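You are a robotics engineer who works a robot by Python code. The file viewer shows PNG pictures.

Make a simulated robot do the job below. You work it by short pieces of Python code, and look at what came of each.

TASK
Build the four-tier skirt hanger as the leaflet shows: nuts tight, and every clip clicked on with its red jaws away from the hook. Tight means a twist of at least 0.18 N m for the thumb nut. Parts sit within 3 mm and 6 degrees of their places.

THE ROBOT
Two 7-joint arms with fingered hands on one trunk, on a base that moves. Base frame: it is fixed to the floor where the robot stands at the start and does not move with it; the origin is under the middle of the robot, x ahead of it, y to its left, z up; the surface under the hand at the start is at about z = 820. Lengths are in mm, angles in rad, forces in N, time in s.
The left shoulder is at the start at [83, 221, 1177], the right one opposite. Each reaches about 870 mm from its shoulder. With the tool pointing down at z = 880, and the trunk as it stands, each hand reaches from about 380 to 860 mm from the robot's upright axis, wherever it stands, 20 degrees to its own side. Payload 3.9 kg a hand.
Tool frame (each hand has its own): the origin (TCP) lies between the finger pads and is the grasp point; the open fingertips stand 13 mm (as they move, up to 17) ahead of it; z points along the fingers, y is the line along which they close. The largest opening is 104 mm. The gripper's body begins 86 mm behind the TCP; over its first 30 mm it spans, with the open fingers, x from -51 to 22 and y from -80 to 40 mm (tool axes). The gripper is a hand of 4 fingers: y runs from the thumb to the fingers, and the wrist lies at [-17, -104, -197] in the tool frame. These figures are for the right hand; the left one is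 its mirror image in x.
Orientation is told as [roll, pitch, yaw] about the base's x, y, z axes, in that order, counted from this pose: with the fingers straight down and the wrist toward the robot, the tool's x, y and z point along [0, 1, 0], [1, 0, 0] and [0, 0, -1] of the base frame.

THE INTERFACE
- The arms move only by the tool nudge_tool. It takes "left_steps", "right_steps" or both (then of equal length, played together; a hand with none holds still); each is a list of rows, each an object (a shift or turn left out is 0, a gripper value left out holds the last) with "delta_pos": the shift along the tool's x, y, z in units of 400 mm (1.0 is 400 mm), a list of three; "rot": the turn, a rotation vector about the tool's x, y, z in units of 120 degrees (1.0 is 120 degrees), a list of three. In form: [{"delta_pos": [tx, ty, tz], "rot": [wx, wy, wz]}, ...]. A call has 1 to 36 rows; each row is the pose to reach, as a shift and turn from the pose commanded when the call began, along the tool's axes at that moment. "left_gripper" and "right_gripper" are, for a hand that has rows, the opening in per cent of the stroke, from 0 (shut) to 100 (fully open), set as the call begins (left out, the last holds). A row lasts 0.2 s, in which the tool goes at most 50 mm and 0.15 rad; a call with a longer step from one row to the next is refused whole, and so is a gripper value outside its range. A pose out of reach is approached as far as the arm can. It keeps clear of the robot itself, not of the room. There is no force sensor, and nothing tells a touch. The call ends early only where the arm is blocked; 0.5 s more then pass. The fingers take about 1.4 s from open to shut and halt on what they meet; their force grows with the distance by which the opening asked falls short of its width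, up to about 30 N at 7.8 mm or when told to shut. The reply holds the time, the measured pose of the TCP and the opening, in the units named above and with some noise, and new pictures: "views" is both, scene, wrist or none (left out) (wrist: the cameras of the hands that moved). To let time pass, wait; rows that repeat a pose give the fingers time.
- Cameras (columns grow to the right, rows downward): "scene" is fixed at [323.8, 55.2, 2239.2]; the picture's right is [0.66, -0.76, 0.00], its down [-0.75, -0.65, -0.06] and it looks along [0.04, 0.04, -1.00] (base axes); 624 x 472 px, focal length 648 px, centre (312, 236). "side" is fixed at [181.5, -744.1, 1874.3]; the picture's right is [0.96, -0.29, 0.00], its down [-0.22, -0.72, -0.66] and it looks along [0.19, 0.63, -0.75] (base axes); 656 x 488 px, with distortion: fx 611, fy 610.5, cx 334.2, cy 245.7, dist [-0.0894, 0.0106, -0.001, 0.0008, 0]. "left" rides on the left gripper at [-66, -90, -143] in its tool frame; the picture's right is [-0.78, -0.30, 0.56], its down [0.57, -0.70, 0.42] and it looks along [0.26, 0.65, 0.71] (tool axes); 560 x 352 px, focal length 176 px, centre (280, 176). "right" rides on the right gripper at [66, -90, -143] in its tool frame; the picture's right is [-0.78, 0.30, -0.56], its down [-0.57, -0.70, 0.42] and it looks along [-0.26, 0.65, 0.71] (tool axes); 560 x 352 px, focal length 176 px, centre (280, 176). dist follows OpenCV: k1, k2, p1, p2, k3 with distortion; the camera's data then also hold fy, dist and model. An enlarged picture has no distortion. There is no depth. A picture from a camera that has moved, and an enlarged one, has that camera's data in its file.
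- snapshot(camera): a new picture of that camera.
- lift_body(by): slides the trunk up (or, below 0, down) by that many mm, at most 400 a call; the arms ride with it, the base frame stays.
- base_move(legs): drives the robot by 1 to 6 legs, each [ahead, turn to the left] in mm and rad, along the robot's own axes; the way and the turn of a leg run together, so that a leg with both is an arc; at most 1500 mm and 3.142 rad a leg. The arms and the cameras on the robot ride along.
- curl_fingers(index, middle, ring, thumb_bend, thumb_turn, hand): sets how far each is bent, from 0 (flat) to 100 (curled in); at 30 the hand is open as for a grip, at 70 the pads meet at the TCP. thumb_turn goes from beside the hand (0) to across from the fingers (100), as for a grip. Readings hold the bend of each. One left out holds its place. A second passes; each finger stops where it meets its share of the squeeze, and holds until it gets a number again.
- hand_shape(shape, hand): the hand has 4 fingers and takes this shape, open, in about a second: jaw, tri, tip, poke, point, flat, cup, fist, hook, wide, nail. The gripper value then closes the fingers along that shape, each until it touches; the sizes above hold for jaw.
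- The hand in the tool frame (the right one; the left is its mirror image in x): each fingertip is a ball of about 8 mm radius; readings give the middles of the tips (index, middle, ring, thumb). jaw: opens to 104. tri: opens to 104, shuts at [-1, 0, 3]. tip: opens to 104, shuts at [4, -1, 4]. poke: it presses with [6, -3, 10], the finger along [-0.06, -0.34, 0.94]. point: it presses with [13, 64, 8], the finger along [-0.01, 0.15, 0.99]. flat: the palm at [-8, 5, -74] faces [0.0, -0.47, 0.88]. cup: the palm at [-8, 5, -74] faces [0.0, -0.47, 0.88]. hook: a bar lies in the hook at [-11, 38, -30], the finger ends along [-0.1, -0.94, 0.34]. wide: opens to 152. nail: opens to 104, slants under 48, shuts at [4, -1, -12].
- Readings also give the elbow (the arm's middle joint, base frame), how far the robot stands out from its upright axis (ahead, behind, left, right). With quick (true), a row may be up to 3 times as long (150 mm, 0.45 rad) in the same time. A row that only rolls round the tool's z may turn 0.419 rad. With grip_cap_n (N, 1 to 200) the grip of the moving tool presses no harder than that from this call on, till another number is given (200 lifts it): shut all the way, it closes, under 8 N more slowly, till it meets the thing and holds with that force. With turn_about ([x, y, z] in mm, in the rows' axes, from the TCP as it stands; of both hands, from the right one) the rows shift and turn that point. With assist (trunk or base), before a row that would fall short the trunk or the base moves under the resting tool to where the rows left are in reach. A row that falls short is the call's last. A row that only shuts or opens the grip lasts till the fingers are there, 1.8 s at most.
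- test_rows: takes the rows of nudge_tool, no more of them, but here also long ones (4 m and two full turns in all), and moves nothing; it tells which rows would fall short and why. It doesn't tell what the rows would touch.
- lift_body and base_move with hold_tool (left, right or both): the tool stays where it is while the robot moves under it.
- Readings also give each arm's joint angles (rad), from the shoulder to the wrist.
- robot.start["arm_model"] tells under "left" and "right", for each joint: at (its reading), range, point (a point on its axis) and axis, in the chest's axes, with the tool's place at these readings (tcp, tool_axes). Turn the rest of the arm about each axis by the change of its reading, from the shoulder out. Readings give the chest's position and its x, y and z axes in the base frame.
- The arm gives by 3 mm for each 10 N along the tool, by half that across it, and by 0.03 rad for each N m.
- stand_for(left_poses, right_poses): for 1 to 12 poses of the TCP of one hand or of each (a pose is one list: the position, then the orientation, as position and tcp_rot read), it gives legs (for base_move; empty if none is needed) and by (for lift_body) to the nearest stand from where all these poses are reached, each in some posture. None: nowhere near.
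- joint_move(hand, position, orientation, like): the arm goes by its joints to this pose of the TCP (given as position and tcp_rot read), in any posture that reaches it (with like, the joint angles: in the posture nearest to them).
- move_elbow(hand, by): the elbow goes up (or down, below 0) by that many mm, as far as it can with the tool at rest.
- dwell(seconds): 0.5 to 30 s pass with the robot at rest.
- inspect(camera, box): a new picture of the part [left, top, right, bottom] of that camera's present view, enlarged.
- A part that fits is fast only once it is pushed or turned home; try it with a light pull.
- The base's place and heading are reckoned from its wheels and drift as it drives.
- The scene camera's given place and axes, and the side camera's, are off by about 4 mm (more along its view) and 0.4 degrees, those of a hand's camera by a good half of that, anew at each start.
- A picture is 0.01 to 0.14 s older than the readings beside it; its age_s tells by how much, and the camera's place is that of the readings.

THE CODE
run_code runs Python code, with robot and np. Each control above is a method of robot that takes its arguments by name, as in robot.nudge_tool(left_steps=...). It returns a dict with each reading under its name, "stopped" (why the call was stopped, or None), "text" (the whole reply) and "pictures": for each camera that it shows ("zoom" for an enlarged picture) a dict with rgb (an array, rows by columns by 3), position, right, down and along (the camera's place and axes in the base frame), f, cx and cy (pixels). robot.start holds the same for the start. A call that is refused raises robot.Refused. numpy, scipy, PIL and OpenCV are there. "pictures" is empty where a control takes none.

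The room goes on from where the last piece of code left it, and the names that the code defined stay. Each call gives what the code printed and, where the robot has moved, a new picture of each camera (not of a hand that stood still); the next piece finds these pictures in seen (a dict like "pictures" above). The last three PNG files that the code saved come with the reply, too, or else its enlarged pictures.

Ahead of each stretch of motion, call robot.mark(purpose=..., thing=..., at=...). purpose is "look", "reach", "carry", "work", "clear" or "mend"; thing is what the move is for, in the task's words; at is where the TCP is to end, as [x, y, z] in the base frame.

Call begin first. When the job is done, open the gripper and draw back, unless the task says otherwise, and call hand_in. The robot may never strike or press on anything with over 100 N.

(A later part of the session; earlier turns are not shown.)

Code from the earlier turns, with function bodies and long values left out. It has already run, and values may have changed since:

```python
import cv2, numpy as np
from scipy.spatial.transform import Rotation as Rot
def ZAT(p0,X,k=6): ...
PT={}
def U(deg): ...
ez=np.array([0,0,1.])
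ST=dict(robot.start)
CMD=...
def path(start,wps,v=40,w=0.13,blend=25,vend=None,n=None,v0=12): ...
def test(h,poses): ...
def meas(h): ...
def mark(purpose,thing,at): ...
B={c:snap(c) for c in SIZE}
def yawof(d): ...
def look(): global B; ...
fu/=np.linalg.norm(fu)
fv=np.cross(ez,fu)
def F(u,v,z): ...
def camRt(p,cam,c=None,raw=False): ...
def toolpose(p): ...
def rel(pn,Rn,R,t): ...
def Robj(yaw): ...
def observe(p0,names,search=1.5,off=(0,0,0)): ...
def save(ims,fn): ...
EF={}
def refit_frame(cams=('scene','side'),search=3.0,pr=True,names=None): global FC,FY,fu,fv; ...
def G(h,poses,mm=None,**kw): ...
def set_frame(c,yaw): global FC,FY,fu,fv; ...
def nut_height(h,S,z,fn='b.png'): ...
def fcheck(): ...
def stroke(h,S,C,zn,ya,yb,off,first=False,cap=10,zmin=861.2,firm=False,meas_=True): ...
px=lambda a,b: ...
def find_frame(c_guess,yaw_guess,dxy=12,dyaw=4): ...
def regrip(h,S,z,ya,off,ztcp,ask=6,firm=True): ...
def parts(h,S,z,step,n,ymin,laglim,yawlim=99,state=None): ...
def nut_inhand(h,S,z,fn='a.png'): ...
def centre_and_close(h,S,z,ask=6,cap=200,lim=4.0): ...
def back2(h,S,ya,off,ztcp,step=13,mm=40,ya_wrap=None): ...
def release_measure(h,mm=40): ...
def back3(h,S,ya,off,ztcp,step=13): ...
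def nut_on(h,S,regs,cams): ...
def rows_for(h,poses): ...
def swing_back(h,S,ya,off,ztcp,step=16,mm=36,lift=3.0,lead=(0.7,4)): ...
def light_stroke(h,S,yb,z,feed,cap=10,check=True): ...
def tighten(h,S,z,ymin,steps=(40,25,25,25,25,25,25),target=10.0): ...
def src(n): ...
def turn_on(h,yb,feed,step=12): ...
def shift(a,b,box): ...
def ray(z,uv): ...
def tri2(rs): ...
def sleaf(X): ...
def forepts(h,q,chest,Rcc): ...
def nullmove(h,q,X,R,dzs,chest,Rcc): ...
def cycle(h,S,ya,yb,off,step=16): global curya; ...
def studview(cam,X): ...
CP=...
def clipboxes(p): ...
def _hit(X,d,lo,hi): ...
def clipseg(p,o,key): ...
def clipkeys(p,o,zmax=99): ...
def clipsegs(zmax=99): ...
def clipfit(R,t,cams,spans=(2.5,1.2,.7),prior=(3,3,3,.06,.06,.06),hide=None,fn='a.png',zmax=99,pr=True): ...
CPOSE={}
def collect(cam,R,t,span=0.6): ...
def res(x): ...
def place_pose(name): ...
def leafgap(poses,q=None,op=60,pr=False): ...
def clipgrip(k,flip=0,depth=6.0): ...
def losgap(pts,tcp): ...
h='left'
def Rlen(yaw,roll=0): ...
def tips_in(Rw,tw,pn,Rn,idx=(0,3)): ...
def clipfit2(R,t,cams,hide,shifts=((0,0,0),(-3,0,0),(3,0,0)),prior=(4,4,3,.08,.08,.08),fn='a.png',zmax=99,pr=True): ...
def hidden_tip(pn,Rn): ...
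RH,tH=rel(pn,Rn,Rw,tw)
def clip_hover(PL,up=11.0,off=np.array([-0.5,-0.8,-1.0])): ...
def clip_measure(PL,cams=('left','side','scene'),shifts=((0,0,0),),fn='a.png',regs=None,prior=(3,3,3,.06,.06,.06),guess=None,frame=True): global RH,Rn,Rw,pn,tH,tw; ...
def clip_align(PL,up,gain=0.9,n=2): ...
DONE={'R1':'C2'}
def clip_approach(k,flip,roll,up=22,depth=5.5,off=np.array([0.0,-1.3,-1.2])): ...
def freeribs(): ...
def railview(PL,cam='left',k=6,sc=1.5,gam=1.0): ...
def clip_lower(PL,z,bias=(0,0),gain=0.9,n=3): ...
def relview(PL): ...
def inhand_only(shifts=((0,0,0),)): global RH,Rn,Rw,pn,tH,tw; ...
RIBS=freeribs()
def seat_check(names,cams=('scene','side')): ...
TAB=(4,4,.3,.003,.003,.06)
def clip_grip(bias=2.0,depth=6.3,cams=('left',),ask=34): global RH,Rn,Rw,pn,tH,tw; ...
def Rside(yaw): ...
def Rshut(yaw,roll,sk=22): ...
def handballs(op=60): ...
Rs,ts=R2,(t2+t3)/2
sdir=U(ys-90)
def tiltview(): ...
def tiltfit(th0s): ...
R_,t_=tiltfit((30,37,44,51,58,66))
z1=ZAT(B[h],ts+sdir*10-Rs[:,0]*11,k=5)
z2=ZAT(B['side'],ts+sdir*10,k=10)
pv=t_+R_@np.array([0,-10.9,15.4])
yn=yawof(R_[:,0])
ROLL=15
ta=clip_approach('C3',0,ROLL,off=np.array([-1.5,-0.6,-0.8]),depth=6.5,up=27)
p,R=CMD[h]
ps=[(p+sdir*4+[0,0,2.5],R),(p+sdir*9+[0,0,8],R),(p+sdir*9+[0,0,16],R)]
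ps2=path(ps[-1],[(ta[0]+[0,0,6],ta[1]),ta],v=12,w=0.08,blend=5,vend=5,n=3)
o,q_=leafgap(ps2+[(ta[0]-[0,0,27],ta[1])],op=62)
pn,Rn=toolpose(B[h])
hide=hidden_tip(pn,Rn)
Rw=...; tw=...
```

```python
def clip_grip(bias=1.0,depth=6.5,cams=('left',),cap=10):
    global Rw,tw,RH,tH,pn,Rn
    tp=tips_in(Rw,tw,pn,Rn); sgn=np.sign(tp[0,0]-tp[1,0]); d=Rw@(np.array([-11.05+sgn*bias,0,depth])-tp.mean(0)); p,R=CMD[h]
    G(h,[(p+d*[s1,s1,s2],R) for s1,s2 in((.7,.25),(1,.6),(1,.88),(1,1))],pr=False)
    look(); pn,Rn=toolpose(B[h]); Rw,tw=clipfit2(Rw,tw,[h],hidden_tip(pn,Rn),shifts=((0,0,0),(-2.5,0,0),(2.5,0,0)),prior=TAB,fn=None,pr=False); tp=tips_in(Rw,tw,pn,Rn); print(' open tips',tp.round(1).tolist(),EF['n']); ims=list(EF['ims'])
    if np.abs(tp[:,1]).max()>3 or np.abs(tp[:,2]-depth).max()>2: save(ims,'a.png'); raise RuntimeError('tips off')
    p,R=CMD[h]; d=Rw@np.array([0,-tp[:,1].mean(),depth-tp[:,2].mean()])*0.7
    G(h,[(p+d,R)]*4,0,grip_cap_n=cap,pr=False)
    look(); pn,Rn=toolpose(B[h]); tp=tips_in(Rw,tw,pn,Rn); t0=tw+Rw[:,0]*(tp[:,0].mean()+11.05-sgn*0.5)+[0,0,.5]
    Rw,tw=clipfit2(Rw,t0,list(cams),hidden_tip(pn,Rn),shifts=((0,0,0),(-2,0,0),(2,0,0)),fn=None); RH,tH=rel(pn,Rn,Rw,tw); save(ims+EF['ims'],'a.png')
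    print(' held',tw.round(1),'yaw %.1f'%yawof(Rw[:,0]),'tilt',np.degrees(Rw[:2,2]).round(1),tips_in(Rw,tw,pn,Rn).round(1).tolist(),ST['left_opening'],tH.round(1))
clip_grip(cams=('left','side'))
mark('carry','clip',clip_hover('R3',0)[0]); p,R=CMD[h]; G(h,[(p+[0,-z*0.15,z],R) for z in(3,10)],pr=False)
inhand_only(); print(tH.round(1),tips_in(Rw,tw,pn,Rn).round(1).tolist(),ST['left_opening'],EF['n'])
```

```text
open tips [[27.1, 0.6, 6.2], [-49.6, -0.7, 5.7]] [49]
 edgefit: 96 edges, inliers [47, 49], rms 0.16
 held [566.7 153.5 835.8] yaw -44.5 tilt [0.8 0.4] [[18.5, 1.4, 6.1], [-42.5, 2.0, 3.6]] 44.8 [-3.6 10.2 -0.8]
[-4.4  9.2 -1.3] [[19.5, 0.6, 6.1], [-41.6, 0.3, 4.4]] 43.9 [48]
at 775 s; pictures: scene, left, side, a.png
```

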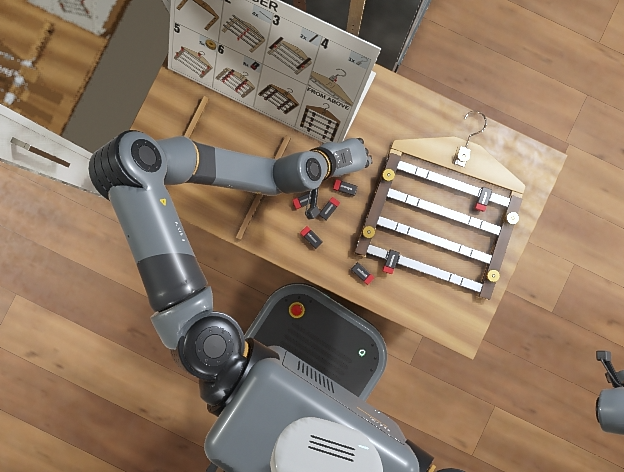

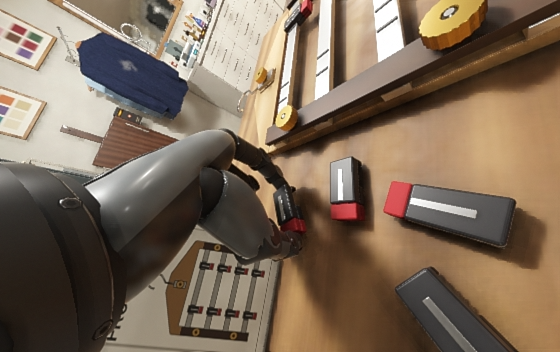

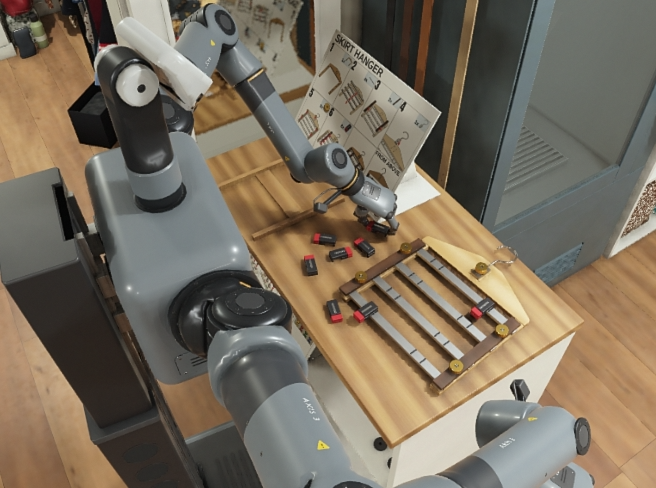

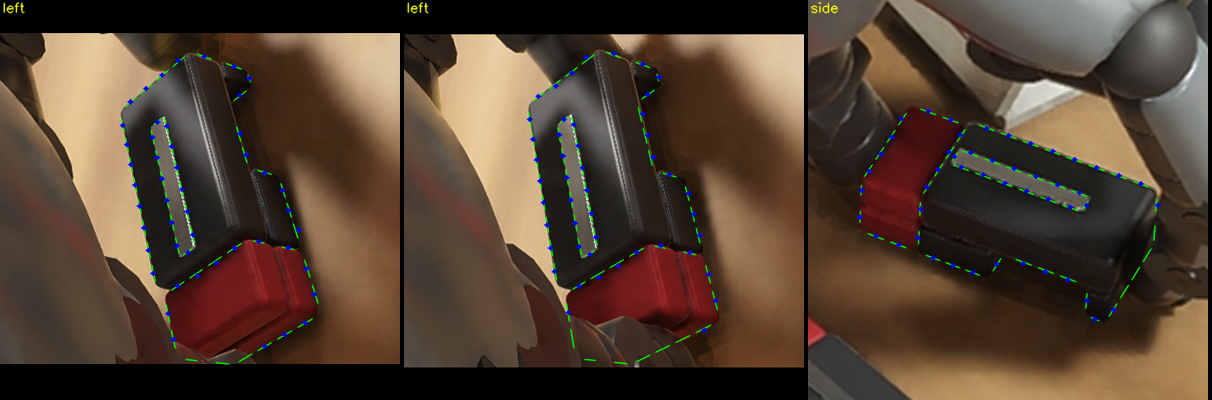

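```python
PL='R3'; th=clip_hover(PL,12,off=np.array([-1.4,-1.0,-0.3])); p0,R0_=CMD[h]
ps=path(CMD[h],[(p0+[-4,-12,45],R0_),(np.array([565,-10,895.]),Rlen(-15,ROLL)),(th[0]+[0,18,30],Rlen(18,ROLL)),(th[0]+[0,0,9],th[1]),th],v=40,w=0.13,blend=18,vend=5,v0=9)
o,q_=leafgap(ps,op=50); print(len(ps),o[:,0].min().round(),o[:,2].min().round(),o[:,3].min().round(2),q_.round(2)); t_=test(h,ps)['text']; print(t_[:100])
assert 'every row' in t_ and o[:,0].min()>12 and o[:,2].min()>25
G(h,ps+[ps[-1]])
e,a=clip_measure(PL,shifts=((0,0,0),(-2,0,0),(2,0,0)),fn=None); save(EF['ims']+[railview(PL)],'a.png'); print([o['name'] for o in observe(B[h],RIBS,3.0)],tips_in(Rw,tw,pn,Rn).round(1).tolist())
R_,t_=clipfit(Rw,tw,[h],hide=hidden_tip(pn,Rn),fn=None,spans=(.9,.6)); print('hand only - all',(t_-tw)@np.c_[fu,fv,ez])
```

```text
14 33.0 168.0 0.31 [ 1.49  0.07 -1.81  1.5   1.02 -1.65  2.18]
every row is in reach
left fingertips at the last pose, as now bent (base frame): [[595.0, -158.0, 8
t=777.9 left [ 566.9 -165.3  859.6] rpy [14.84 -1.95 30.25] | meas-cmd [-1.54  0.11 -0.62] mrad [ 2.66  7.94 -4.04] | open 43.2
 reg [-0.01 -0.3   0.87] [-1.09  0.39  0.24] res [0.19 0.1  0.07 0.08]
 edgefit: 55 edges, inliers [47, 0, 8], rms 0.15
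 clip-place (u,v,z) [ 0.69 -0.89 12.82] rot [0.8 0.2 0. ] | in hand [-4.6  9.8 -1. ] | tcp-cmd [-1.1 -1.7  1. ] op 43.2 | frame [581.  -86.9] 21.62
['B2d', 'B3d', 'B4c', 'B4d'] [[18.8, 0.7, 5.8], [-41.2, 1.0, 4.1]]
 edgefit: 47 edges, inliers [47], rms 0.11
hand only - all [-0.09 -0.14  0.16]
at 778 s; pictures: scene, left, side, a.png
```

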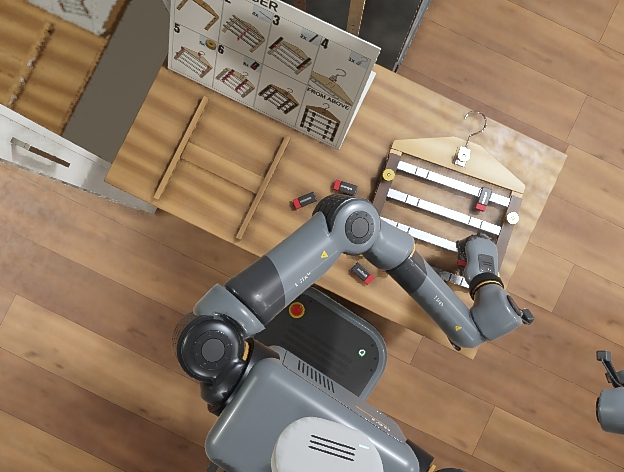

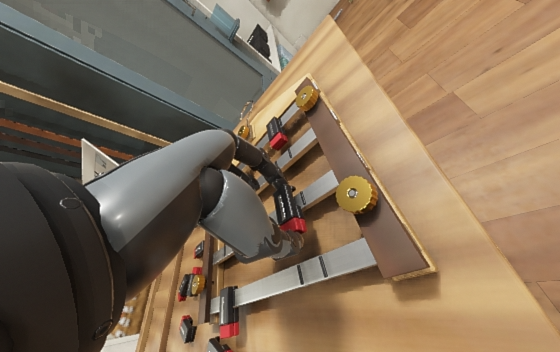

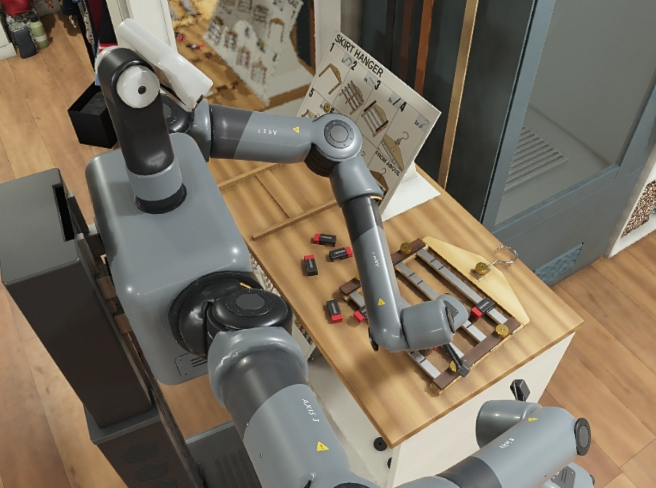

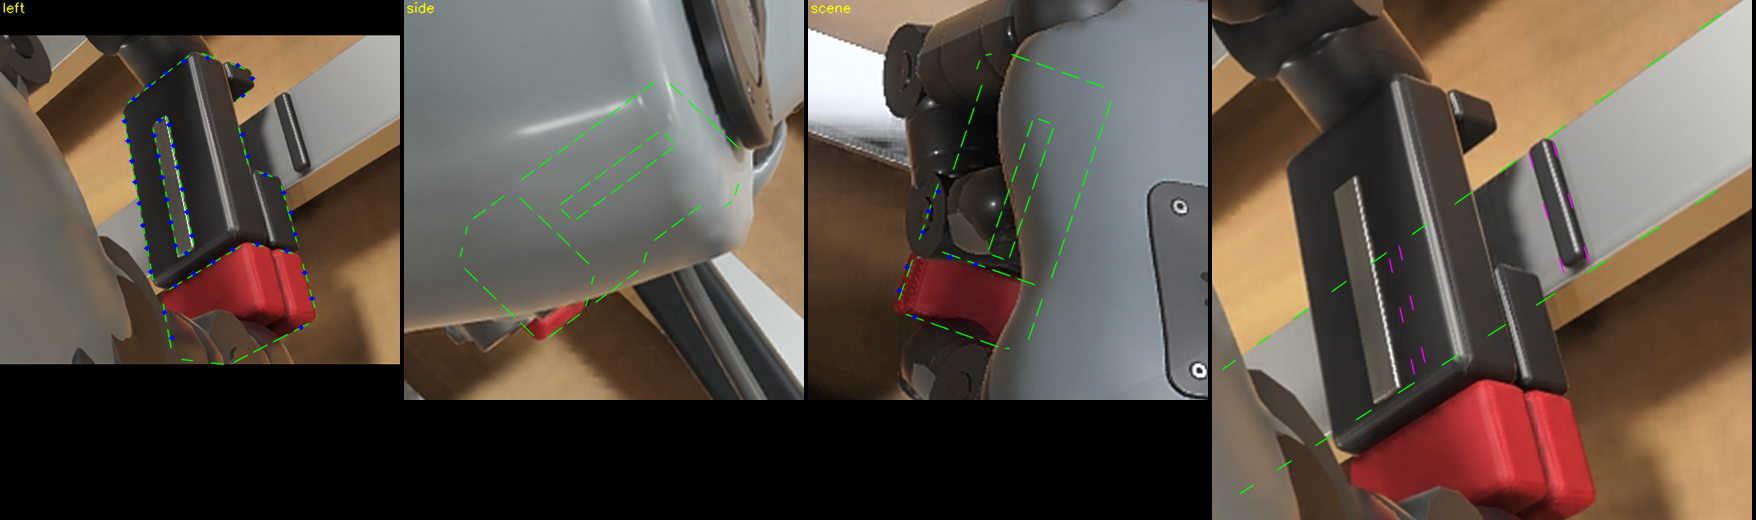

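```python
o=camRt(B[h],h)[1]
for nm in('R1','L4'):
    Rt,tt=place_pose(nm); R_,t_=clipfit(Rt,tt,[h],fn=None,prior=(6,6,6,.05,.05,.05),pr=False); d=(tt-o)/np.linalg.norm(tt-o)
    print(nm,((t_-tt)@np.c_[fu,fv,ez]).round(2),'along ray %.2f of %.0f'%((t_-tt)@d,np.linalg.norm(tt-o)),EF['n'])
CP0=dict(CP)
for sc in(1.0,1.006):
    for k in CP: CP[k]=CP0[k]*sc
    R_,t_=clipfit(Rw,tw,[h],hide=hidden_tip(pn,Rn),fn=None,spans=(.9,.6,.6),prior=(6,6,6,.06,.06,.06),pr=False); print(sc,((t_-place_pose(PL)[1])@np.c_[fu,fv,ez]).round(2))
    R3_,t3_=clipfit(R_,t_,['scene'],hide=hidden_tip(pn,Rn),fn=None,spans=(2,1,.7),prior=(2,2,.01,.001,.001,.001),pr=False); print('   scene at that height',((t3_-place_pose(PL)[1])@np.c_[fu,fv,ez]).round(2),EF['n'])
save(EF['ims'],'a.png')
```

```text
R1 [-1.22 -1.7   2.03] along ray -2.58 of 274 [51]
L4 [-0.19 -2.31  1.94] along ray -2.94 of 284 [53]
1.0 [ 0.6  -1.03 12.98]
   scene at that height [ 2.11 -1.   12.98] [7]
1.006 [ 1.09 -0.42 12.28]
   scene at that height [ 2.47 -0.64 12.28] [8]
at 778 s; pictures: a.png
```

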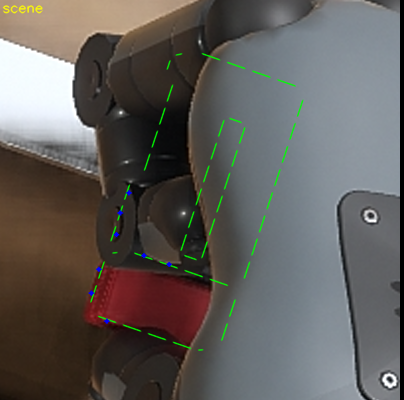

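```python
for k in CP: CP[k]=CP0[k]*1.009
print({k:round(v,2) for k,v in CP.items()})
e,a=clip_measure(PL,cams=('left',),fn=None,frame=False)
clip_align(PL,8.8,gain=0.8)
e,a=clip_measure(PL,cams=('left',),fn=None); save(EF['ims']+[railview(PL)],'a.png')
```

```text
{'xr': -36.13, 'xb': -24.26, 'xe': 13.85, 'slot': 9.53, 'w': 11.0, 'wr': 10.99, 't': 7.74, 'H': 15.54, 'zr': 1.41, 'r': 1.37, 'rr': 1.37, 'sx0': -22.14, 'sx1': 4.03, 'sw': 1.99, 'sz': -1.3}
 reg [-0.02 -0.28  0.84] [-1.08  0.37  0.23] res [0.23 0.12 0.06 0.08]
 edgefit: 47 edges, inliers [47], rms 0.11
 clip-place (u,v,z) [ 1.36 -0.07 11.87] rot [0.8 0.6 0.4] | in hand [-4.2 10.6  0. ] | tcp-cmd [-1.1 -1.7  0.9] op 43.2 | frame [581.  -86.9] 21.62
 reg [-0.09 -0.49  0.9 ] [-1.15 -1.01 -0.77] res [0.07 0.12 0.1  0.08]
 edgefit: 46 edges, inliers [46], rms 0.11
 clip-place (u,v,z) [0.34 0.42 8.88] rot [ 0.1 -0.2  0.4] | in hand [-4.3 10.5 -0.1] | tcp-cmd [-1.2 -1.2  0.2] op 43.2 | frame [581.  -86.9] 21.63
at 779 s; pictures: scene, left, side, a.png
```

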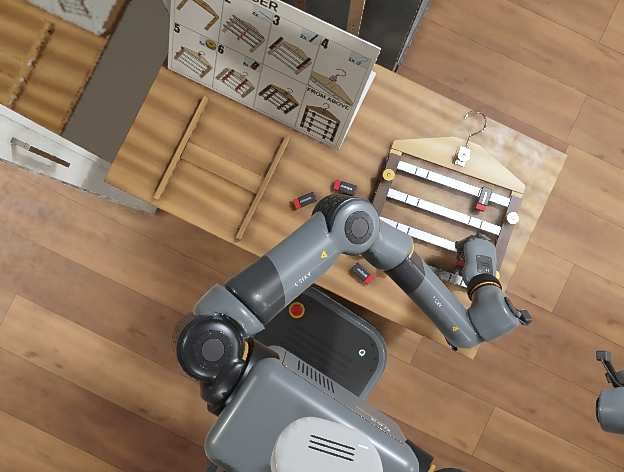

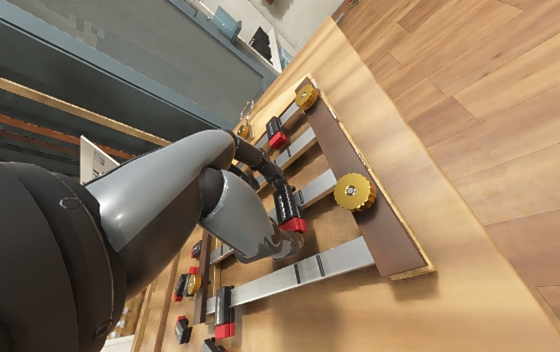

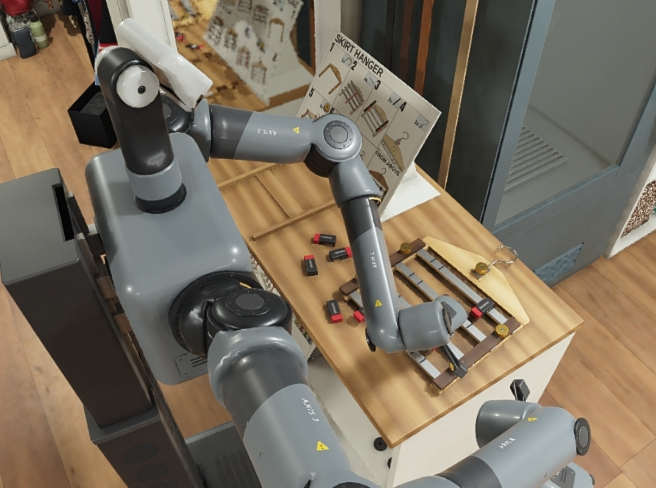

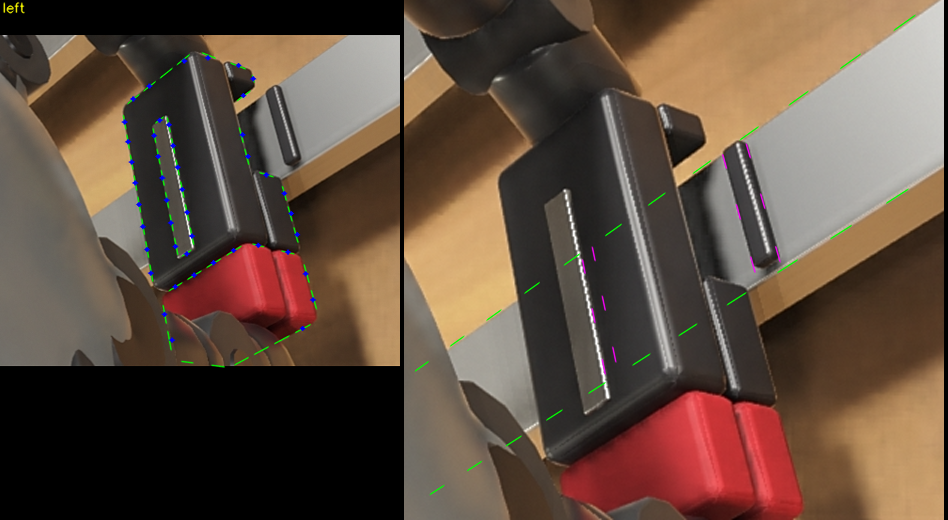

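```python
def clip_enter(PL,cams=('left',),bias=(0,0),ztarget=2.8,first=(0,0)):
    global e,a
    p,R=CMD[h]; d=fu*first[0]+fv*first[1]; dz=e[2]-5.8
    G(h,[(p+d-[0,0,dz*s],R) for s in(.4,1)],pr=False)
    e,a=clip_measure(PL,cams=cams,fn=None); ims=[railview(PL,gam=.7)]
    if e[2]>7.0 or abs(a[2])>2.5: save(ims,'a.png'); raise RuntimeError('slot did not go on')
    clip_lower(PL,ztarget,bias=(e[0]*0.7,bias[1]),gain=0.75,n=2)
    e,a=clip_measure(PL,cams=cams,fn=None); ims+=[railview(PL,gam=.7)]; save(ims,'a.png')
mark('work','clip',CMD[h][0]-[0,0,9])
clip_enter(PL,first=(-0.1,-0.35))
```

```text
reg [-0.17 -1.9   1.34] [-0.83 -0.89 -0.25] res [0.03 0.52 0.19 0.09]
 edgefit: 48 edges, inliers [48], rms 0.12
 clip-place (u,v,z) [-0.13 -0.87  7.  ] rot [ 1.  -0.3  0.3] | in hand [-4.4 10.5 -0.3] | tcp-cmd [-1.3 -2.1  1.2] op 43.2 | frame [581.  -86.9] 21.62
 reg [-0.33 -0.71  1.17] [-0.9  -0.58  0.43] res [0.11 0.08 0.03]
 edgefit: 46 edges, inliers [46], rms 0.14
 clip-place (u,v,z) [-0.33 -0.26  2.42] rot [-1.2  0.5  0.3] | in hand [-4.6 10.4 -0.7] | tcp-cmd [-1.5 -1.9  0.6] op 43.2 | frame [581.  -86.9] 21.63
at 780 s; pictures: scene, left, side, a.png
```

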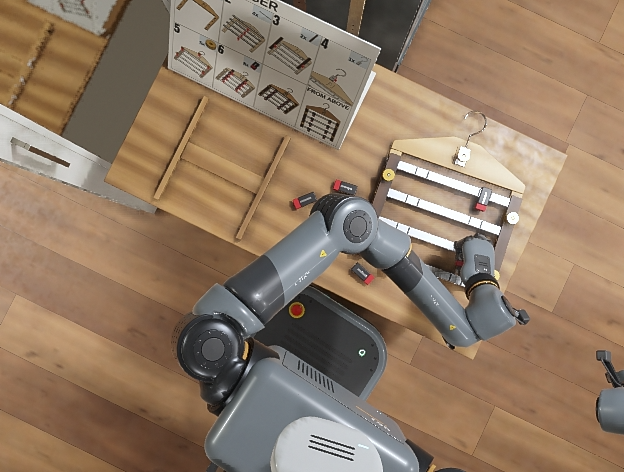

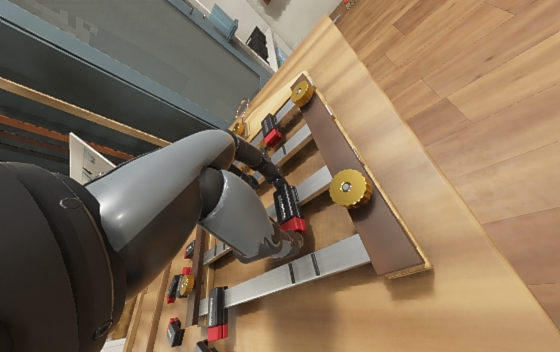

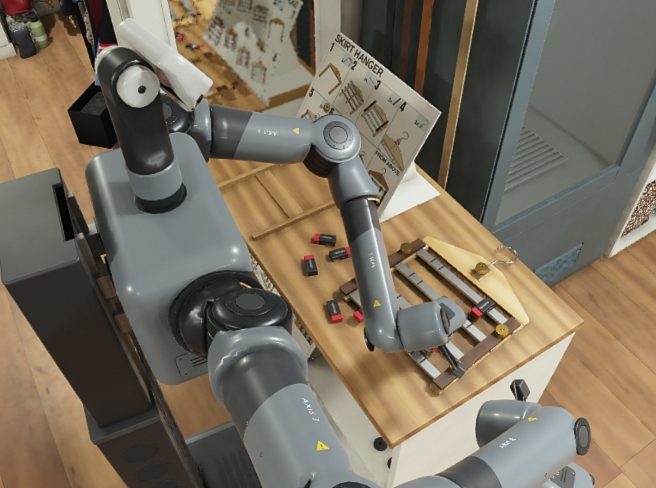

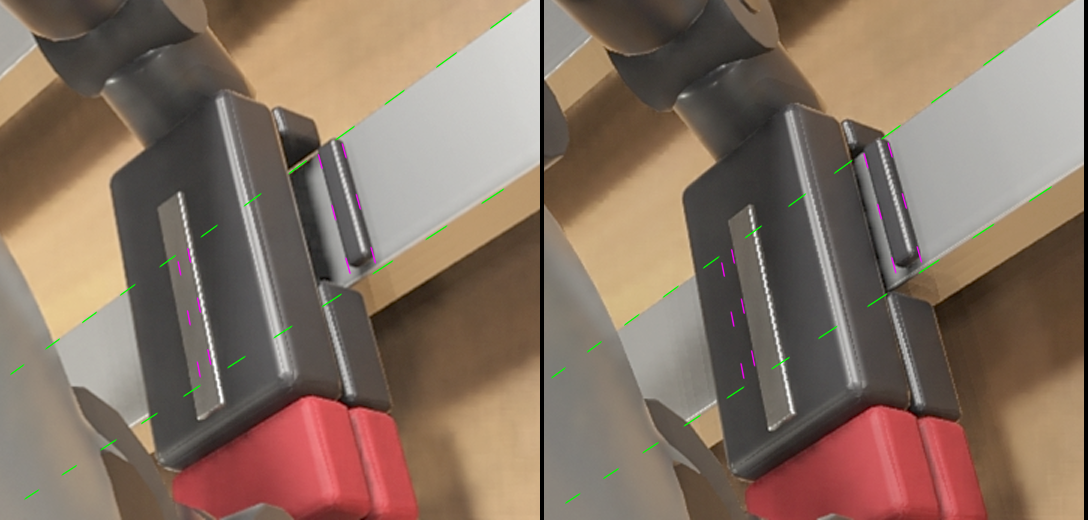

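```python
def clip_press(PL,cams=('left',),steps=(3.2,3.0,3.0),cap=24,lat=(0,0)):
    global e,a
    ims=[]
    for i,dz in enumerate(steps):
        p,R=CMD[h]; d=(fu*lat[0]+fv*lat[1])*(i==0)
        if i==0: G(h,[(p+d-[0,0,dz*s],R) for s in(.4,1)],0,grip_cap_n=cap,pr=False)
        else: G(h,[(p-[0,0,dz],R)],pr=False)
        e,a=clip_measure(PL,cams=cams,fn=None,shifts=((0,0,0),(0,0,-1.5))); print('   tips',tips_in(Rw,tw,pn,Rn).round(1).tolist(),'meas-cmd',(meas(h)[0]-CMD[h][0]).round(1)); ims.append(relview(PL))
        if abs(a[0])>2.8 or abs(a[2])>2.8: save(ims,'a.png'); raise RuntimeError('askew')
    save(ims,'a.png'); return ims
ims=clip_press(PL)
```

```text
reg [-0.5  -1.99  1.24] [-0.62 -0.52 -0.13] res [0.07 0.2  0.07 0.09]
 edgefit: 45 edges, inliers [45], rms 0.15
 clip-place (u,v,z) [ 0.26 -0.02  1.65] rot [ 0.1  0.6 -1. ] | in hand [-4.  11.  -0.7] | tcp-cmd [-1.3 -2.2  2.8] op 40.5 | frame [581.  -86.9] 21.62
   tips [[18.0, 0.6, 5.4], [-41.2, 0.6, 4.1]] meas-cmd [-2.6 -0.5  2.1]
 reg [ 0.09 -1.62  1.55] [-1.83  0.58  0.  ] res [0.15 0.11 0.03]
 edgefit: 45 edges, inliers [45], rms 0.11
 clip-place (u,v,z) [ 0.23 -0.32  0.6 ] rot [ 0.7  0.3 -1.2] | in hand [-4.  11.  -1.2] | tcp-cmd [-1.3 -2.4  4.3] op 39.7 | frame [581.  -86.9] 21.64
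   tips [[18.0, 0.6, 5.9], [-41.2, 0.7, 4.6]] meas-cmd [-1.9 -1.2  3.1]
 reg [ 0.33 -0.83  0.28] [-0.23  0.53 -0.12] res [0.18 0.1  0.02]
 edgefit: 47 edges, inliers [47], rms 0.10
 clip-place (u,v,z) [ 0.27 -0.12  0.36] rot [ 0.8  0.1 -1.3] | in hand [-3.7 10.9 -1.7] | tcp-cmd [-1.2 -2.2  6.4] op 39.8 | frame [581.  -86.9] 21.63
   tips [[18.1, 0.6, 6.5], [-41.1, 0.9, 5.2]] meas-cmd [-1.9 -1.   4.5]
at 782 s; pictures: scene, left, side, a.png
```

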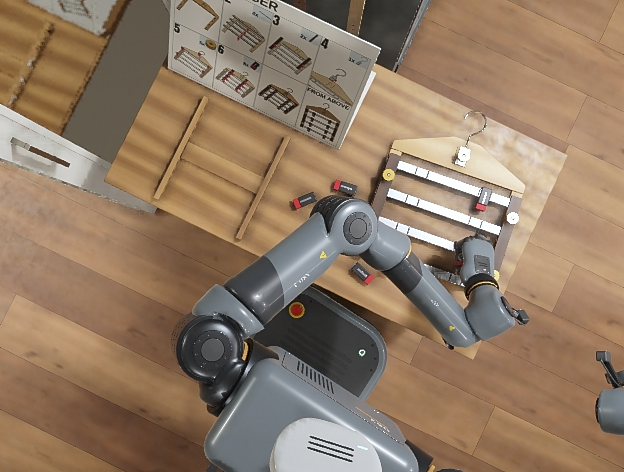

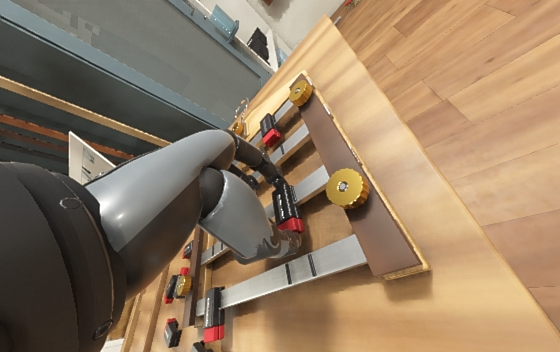

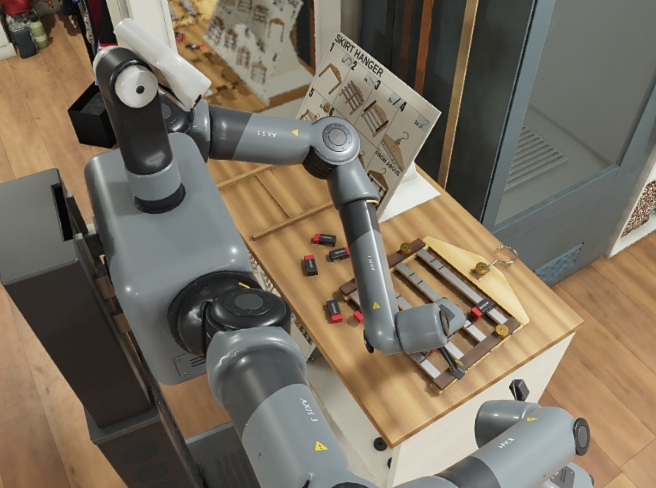

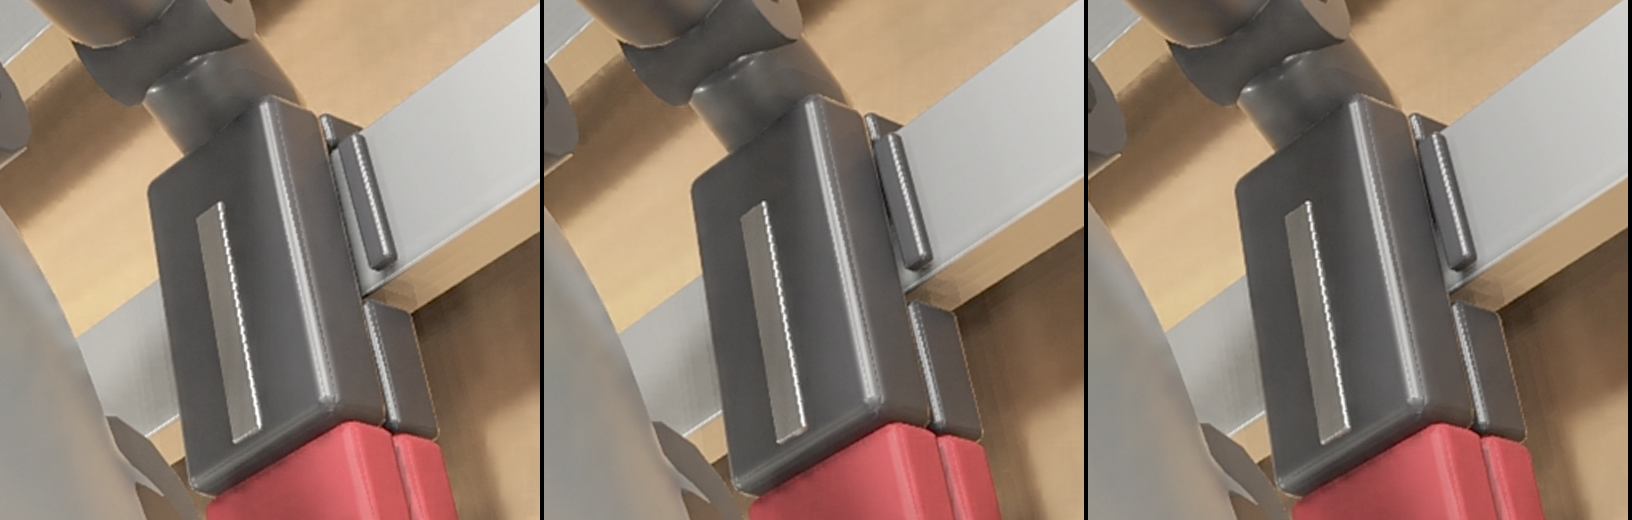

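```python
def clip_pull(PL,give,extra=4.8):
    inhand_only(); z0=tw[2]; im0=relview(PL); p,R=CMD[h]; up=give+extra
    G(h,[(p+[0,0,up*s],R) for s in(.45,.8,1,1)],pr=False)
    inhand_only(((0,0,0),(0,0,2))); im1=relview(PL); save([im0,im1],'a.png'); print('pulled',(meas(h)[0]-CMD[h][0]).round(1),tH.round(1),ST['left_opening'],'clip rose %.1f'%(tw[2]-z0)); return tw[2]-z0
rose=clip_pull(PL,5.7)
```

```text
pulled [-2.5 -0.4 -2.4] [-4.5 10.8 -0. ] 39.3 clip rose 0.1
at 783 s; pictures: scene, side, a.png
```

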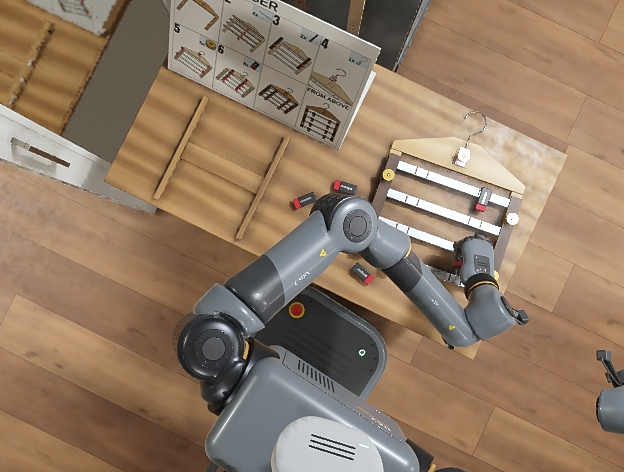

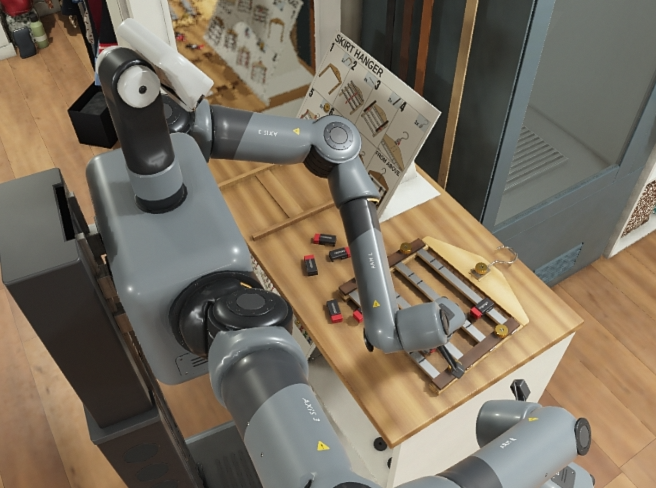

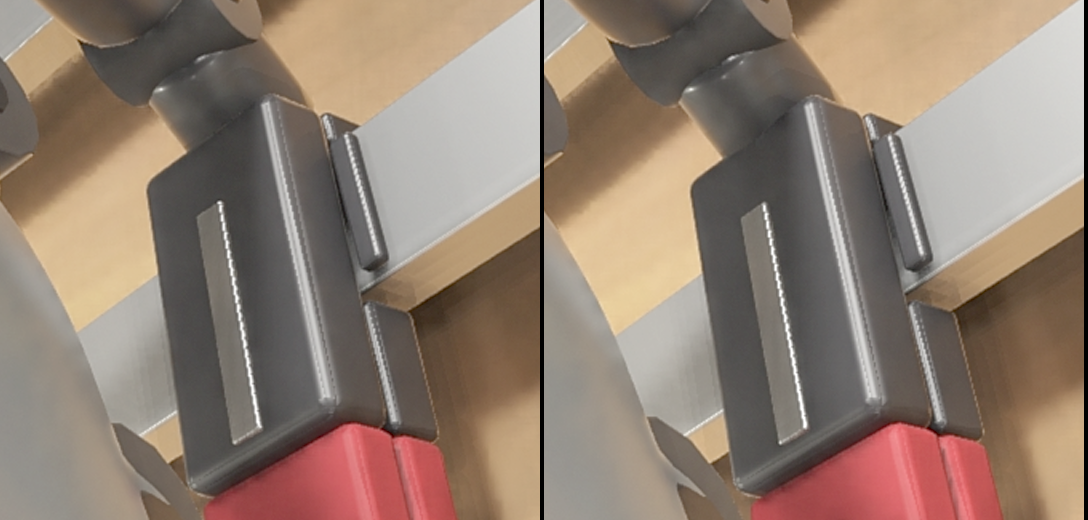

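```python
DONE['R3']='C3'; RIBS=freeribs()
p,R=CMD[h]; pl=p-[0,0,2.5]
for roll in(0,6,12,18):
    ta=clip_approach('C6',0,roll,off=np.array([-1.5,-0.6,-0.8]),depth=6.5)
    rel_=[(pl,R),(pl+[0,0,0.5],R)]
    ps=rel_+path(rel_[-1],[(pl+[0,0,52],R),(np.array([510,30,900.]),Rlen(0,12)),(ta[0]+[8,-20,42],ta[1]),(ta[0]+[0,0,12],ta[1]),ta],v=42,blend=20,vend=6,v0=7)
    full=ps+[(ta[0]-[0,0,22],ta[1])]; o,q_=leafgap(full,op=62); print(roll,len(ps),'hand',o[:,0].min().round(),'fore',o[:,2].min().round(),'margin',o[:,3].min().round(2),q_.round(2),test(h,full)['text'][:90].split('\n')[0])
```

```text
0 16 hand 83.0 fore 237.0 margin 0.04 [ 0.32  1.63 -1.26  2.29 -0.01 -0.42  1.3 ] every row is in reach
6 16 hand 84.0 fore 249.0 margin -1.0 [ 0.36  1.62 -1.34  2.31 -0.15 -0.54  1.35] every row is in reach
12 16 hand 85.0 fore 261.0 margin -1.0 [ 0.62  1.61 -1.64  2.32 -0.3  -0.67  1.47] every row is in reach
18 16 hand 86.0 fore 272.0 margin -1.0 [ 0.92  1.56 -2.    2.33 -0.4  -0.82  1.56] every row is in reach
at 783 s; pictures: scene, side
```

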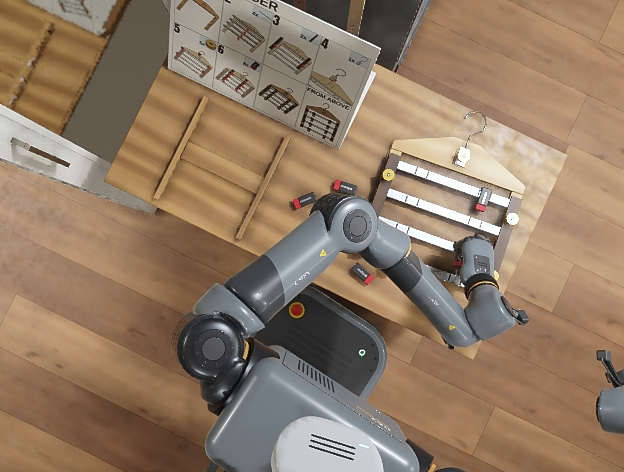

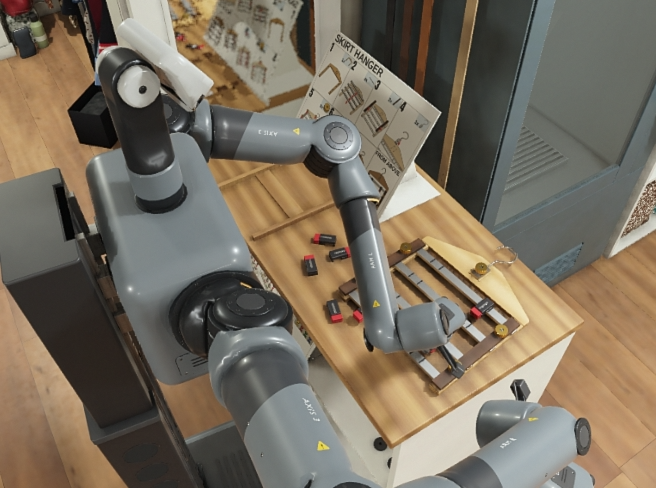

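```python
ROLL=10; ta=clip_approach('C6',0,ROLL,off=np.array([-1.5,-0.6,-0.8]),depth=6.5,up=21)
ps=rel_+path(rel_[-1],[(pl+[0,0,45],R),(np.array([550,40,890.]),Rlen(-5,ROLL)),(np.array([480,150,872.]),ta[1]),(ta[0]+[4,0,8],ta[1]),ta],v=42,blend=16,vend=6,v0=7)
full=ps+[(ta[0]-[0,0,21],ta[1])]; o,q_=leafgap(full,op=62); print(len(ps),'hand',o[:,0].min().round(),'margin',o[:,3].round(2),q_.round(2)); t_=test(h,full)['text']; assert 'every row' in t_
def lowgap(poses,op):
    """least height of the hand over nuts, strips and seated clips"""
    Hb=handballs(op); obs=[(PT[n][:2],13,862) for n in('LA','LB','RA','RB')]+[(F(u,v,0)[:2],14,849) for u in range(-120,121,10) for v in(-140,140)]+[((place_pose(n)[1]+fu*x)[:2],13,850.5) for n in DONE for x in(-25,-11,3)]; out=[]
    for p,R in poses:
        W=p+Hb[:,:3]@R.T; out.append(min((np.hypot(np.maximum(np.linalg.norm(W[:,:2]-c,axis=1)-r,0),np.maximum(W[:,2]-z,0))-Hb[:,3]).min() for c,r,z in obs))
    return np.round(out)
print(lowgap(ps,62))
assert lowgap(ps[5:],62).min()>5
mark('clear','clip',pl+[0,0,45]); G(h,[(pl,R)],pr=False); G(h,ps[:5],61,grip_cap_n=200,pr=False)
mark('reach','clip',ta[0]-[0,0,21]); G(h,ps[5:]); print(ST['left_joint angles'],ST['left_elbow'])
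look(); refit_frame(names=RIBS); ims=seat_check(['R3','L4','R1'])[:2]
pn,Rn=toolpose(B[h]); Rw,tw=clipfit2(*CPOSE['C6'],[h],hidden_tip(pn,Rn),shifts=((0,0,0),(-3,0,0),(3,0,0)),prior=TAB,fn=None); print(tw-CPOSE['C6'][1],yawof(Rw[:,0]),tips_in(Rw,tw,pn,Rn).round(1))
save(ims+EF['ims'],'a.png')
```

```text
16 hand 83.0 margin [0.36 0.37 0.36 0.34 0.39 0.48 0.46 0.36 0.3  0.24 0.19 0.18 0.18 0.16 0.15 0.16 0.23] [ 1.1   1.6  -2.15  2.29 -0.41 -0.62  1.7 ]
[-0. -0.  2. 22. 35. 61. 45. 45. 27. 12. 19. 39. 59. 76. 86. 88.]
t=788.8 left [434.3 173.7 856. ] rpy [  9.8   -1.26 -19.08] | meas-cmd [-2.29  0.67 -0.43] mrad [-1.19  2.39  2.37] | open 63.5
[1.161, 1.649, -2.185, 2.344, -0.367, -0.611, 1.656] [170.3, 390.6, 1284.7]
 frame moved [-0.83 -0.06 -0.14] inliers 20/20 now [580.1 -86.9] 21.49
R3 [ 0.2  -0.09  0.21] [ 0.2 -0.1 -1.7] [46, 51]
L4 [ 0.19 -0.06  0.18] [ 0.6 -0.   0. ] [43, 52]
R1 [ 0.24 -0.25  0.28] [ 0.4 -0.2  0.1] [48, 51]
 edgefit: 51 edges, inliers [51], rms 0.08
[-0.17 -0.44 -0.71] -27.078586127903048 [[ 28.1  -1.1 -16. ]
 [-50.4  -0.1 -17.1]]
at 789 s; pictures: scene, left, side, a.png
```

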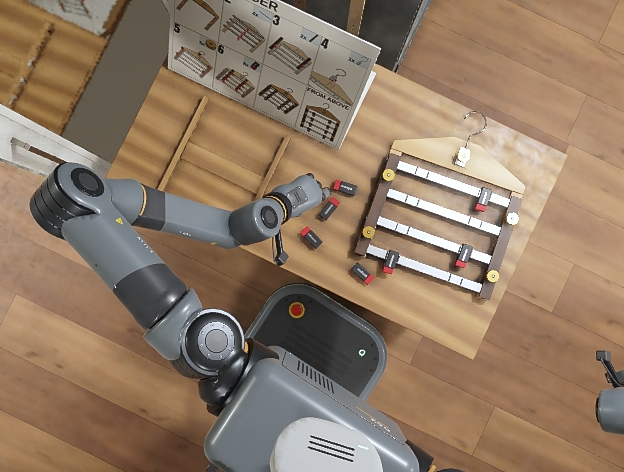

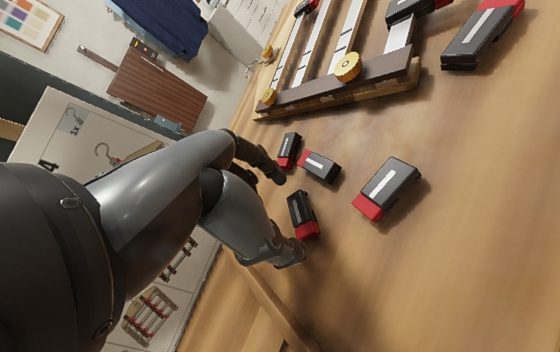

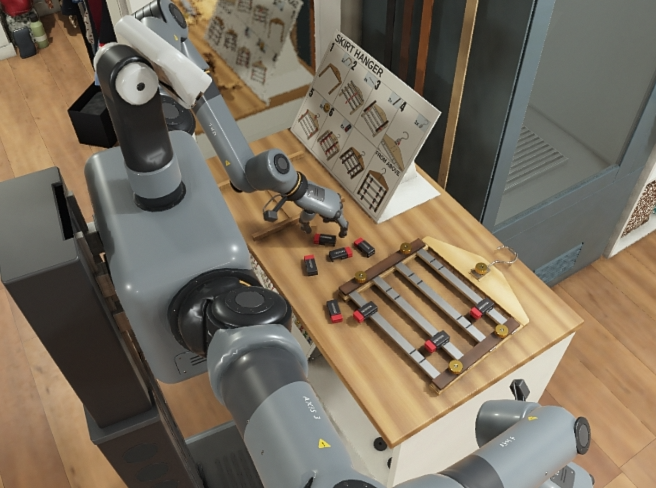

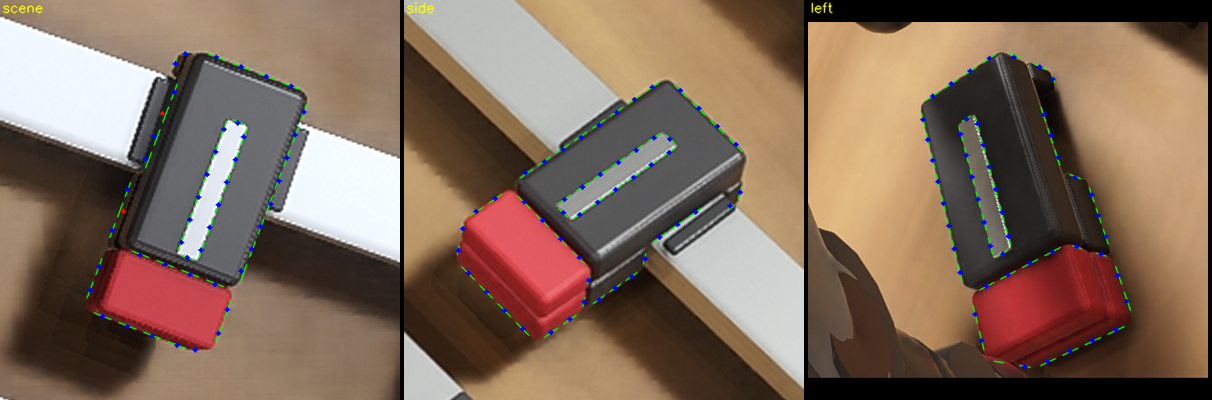

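```python
clip_grip(cams=('left','side'))
PL='L2'; mark('carry','clip',clip_hover(PL,0)[0]); p,R=CMD[h]; G(h,[(p+[0,0,z],R) for z in(3,10)],pr=False)
inhand_only(); tp=tips_in(Rw,tw,pn,Rn); print(tH.round(1),tp.round(1).tolist(),ST['left_opening'],EF['n'])
assert tp[:,2].min()>3.2 and np.abs(tp[:,1]).max()<4 and EF['n'][0]>42
th=clip_hover(PL,11.5,off=np.array([-1.4,-1.0,0.0])); p0,R0_=CMD[h]
ps=path(CMD[h],[(p0+[3,0,22],R0_),(np.array([515,125,890.]),Rlen(-15,ROLL)),(th[0]+[-20,25,32],Rlen(15,ROLL)),(th[0]+[0,0,10],th[1]),th],v=36,w=0.12,blend=14,vend=5,v0=9)
o,q_=leafgap(ps,op=50); print(len(ps),o[:,0].min().round(),o[:,2].min().round(),o[:,3].min().round(2),q_.round(2),lowgap(ps,50)); t_=test(h,ps)['text']
assert 'every row' in t_ and lowgap(ps,50).min()>8
G(h,ps+[ps[-1]])
e,a=clip_measure(PL,shifts=((0,0,0),(-2,0,0),(2,0,0)),fn=None); save(EF['ims']+[railview(PL)],'a.png'); print([o['name'] for o in observe(B[h],RIBS,3.0)],tips_in(Rw,tw,pn,Rn).round(1).tolist())
```

```text
open tips [[30.3, 0.2, 6.0], [-48.2, 1.2, 4.9]] [48]
 edgefit: 94 edges, inliers [46, 48], rms 0.28
 held [444.  164.4 835.3] yaw -29.4 tilt [0.8 0.5] [[18.9, 0.8, 4.3], [-42.0, 2.2, 3.3]] 44.8 [-4.3 10.2 -0.6]
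[-4.3  9.9 -0.9] [[19.1, 1.0, 4.5], [-41.8, 1.2, 3.8]] 44.8 [46]
12 77.0 228.0 0.14 [ 1.32  0.63 -1.8   1.93  0.69 -1.56  2.15] [90. 80. 63. 43. 29. 18. 16. 22. 31. 38. 45. 41.]
t=795.3 left [572.8  -7.  858.4] rpy [ 9.63 -1.09 30.65] | meas-cmd [-1.62  1.21 -1.16] mrad [-0.2   7.61 -1.93] | open 44.4
 reg [-0.13 -0.01 -1.05] [-1.38  0.97  0.28] res [0.45 0.19 0.05 0.2  0.13]
 edgefit: 67 edges, inliers [46, 21, 0], rms 0.15
 clip-place (u,v,z) [-0.25  0.81 11.53] rot [0.4 0.9 0.5] | in hand [-4.7  9.4 -1.8] | tcp-cmd [-1.7  0.4 -0.7] op 44.4 | frame [580.1 -86.9] 21.47
['B1b', 'B2b', 'B2c', 'B2d', 'B3a', 'B3b'] [[19.6, 0.6, 5.0], [-42.4, 1.3, 5.3]]
at 795 s; pictures: scene, left, side, a.png
```

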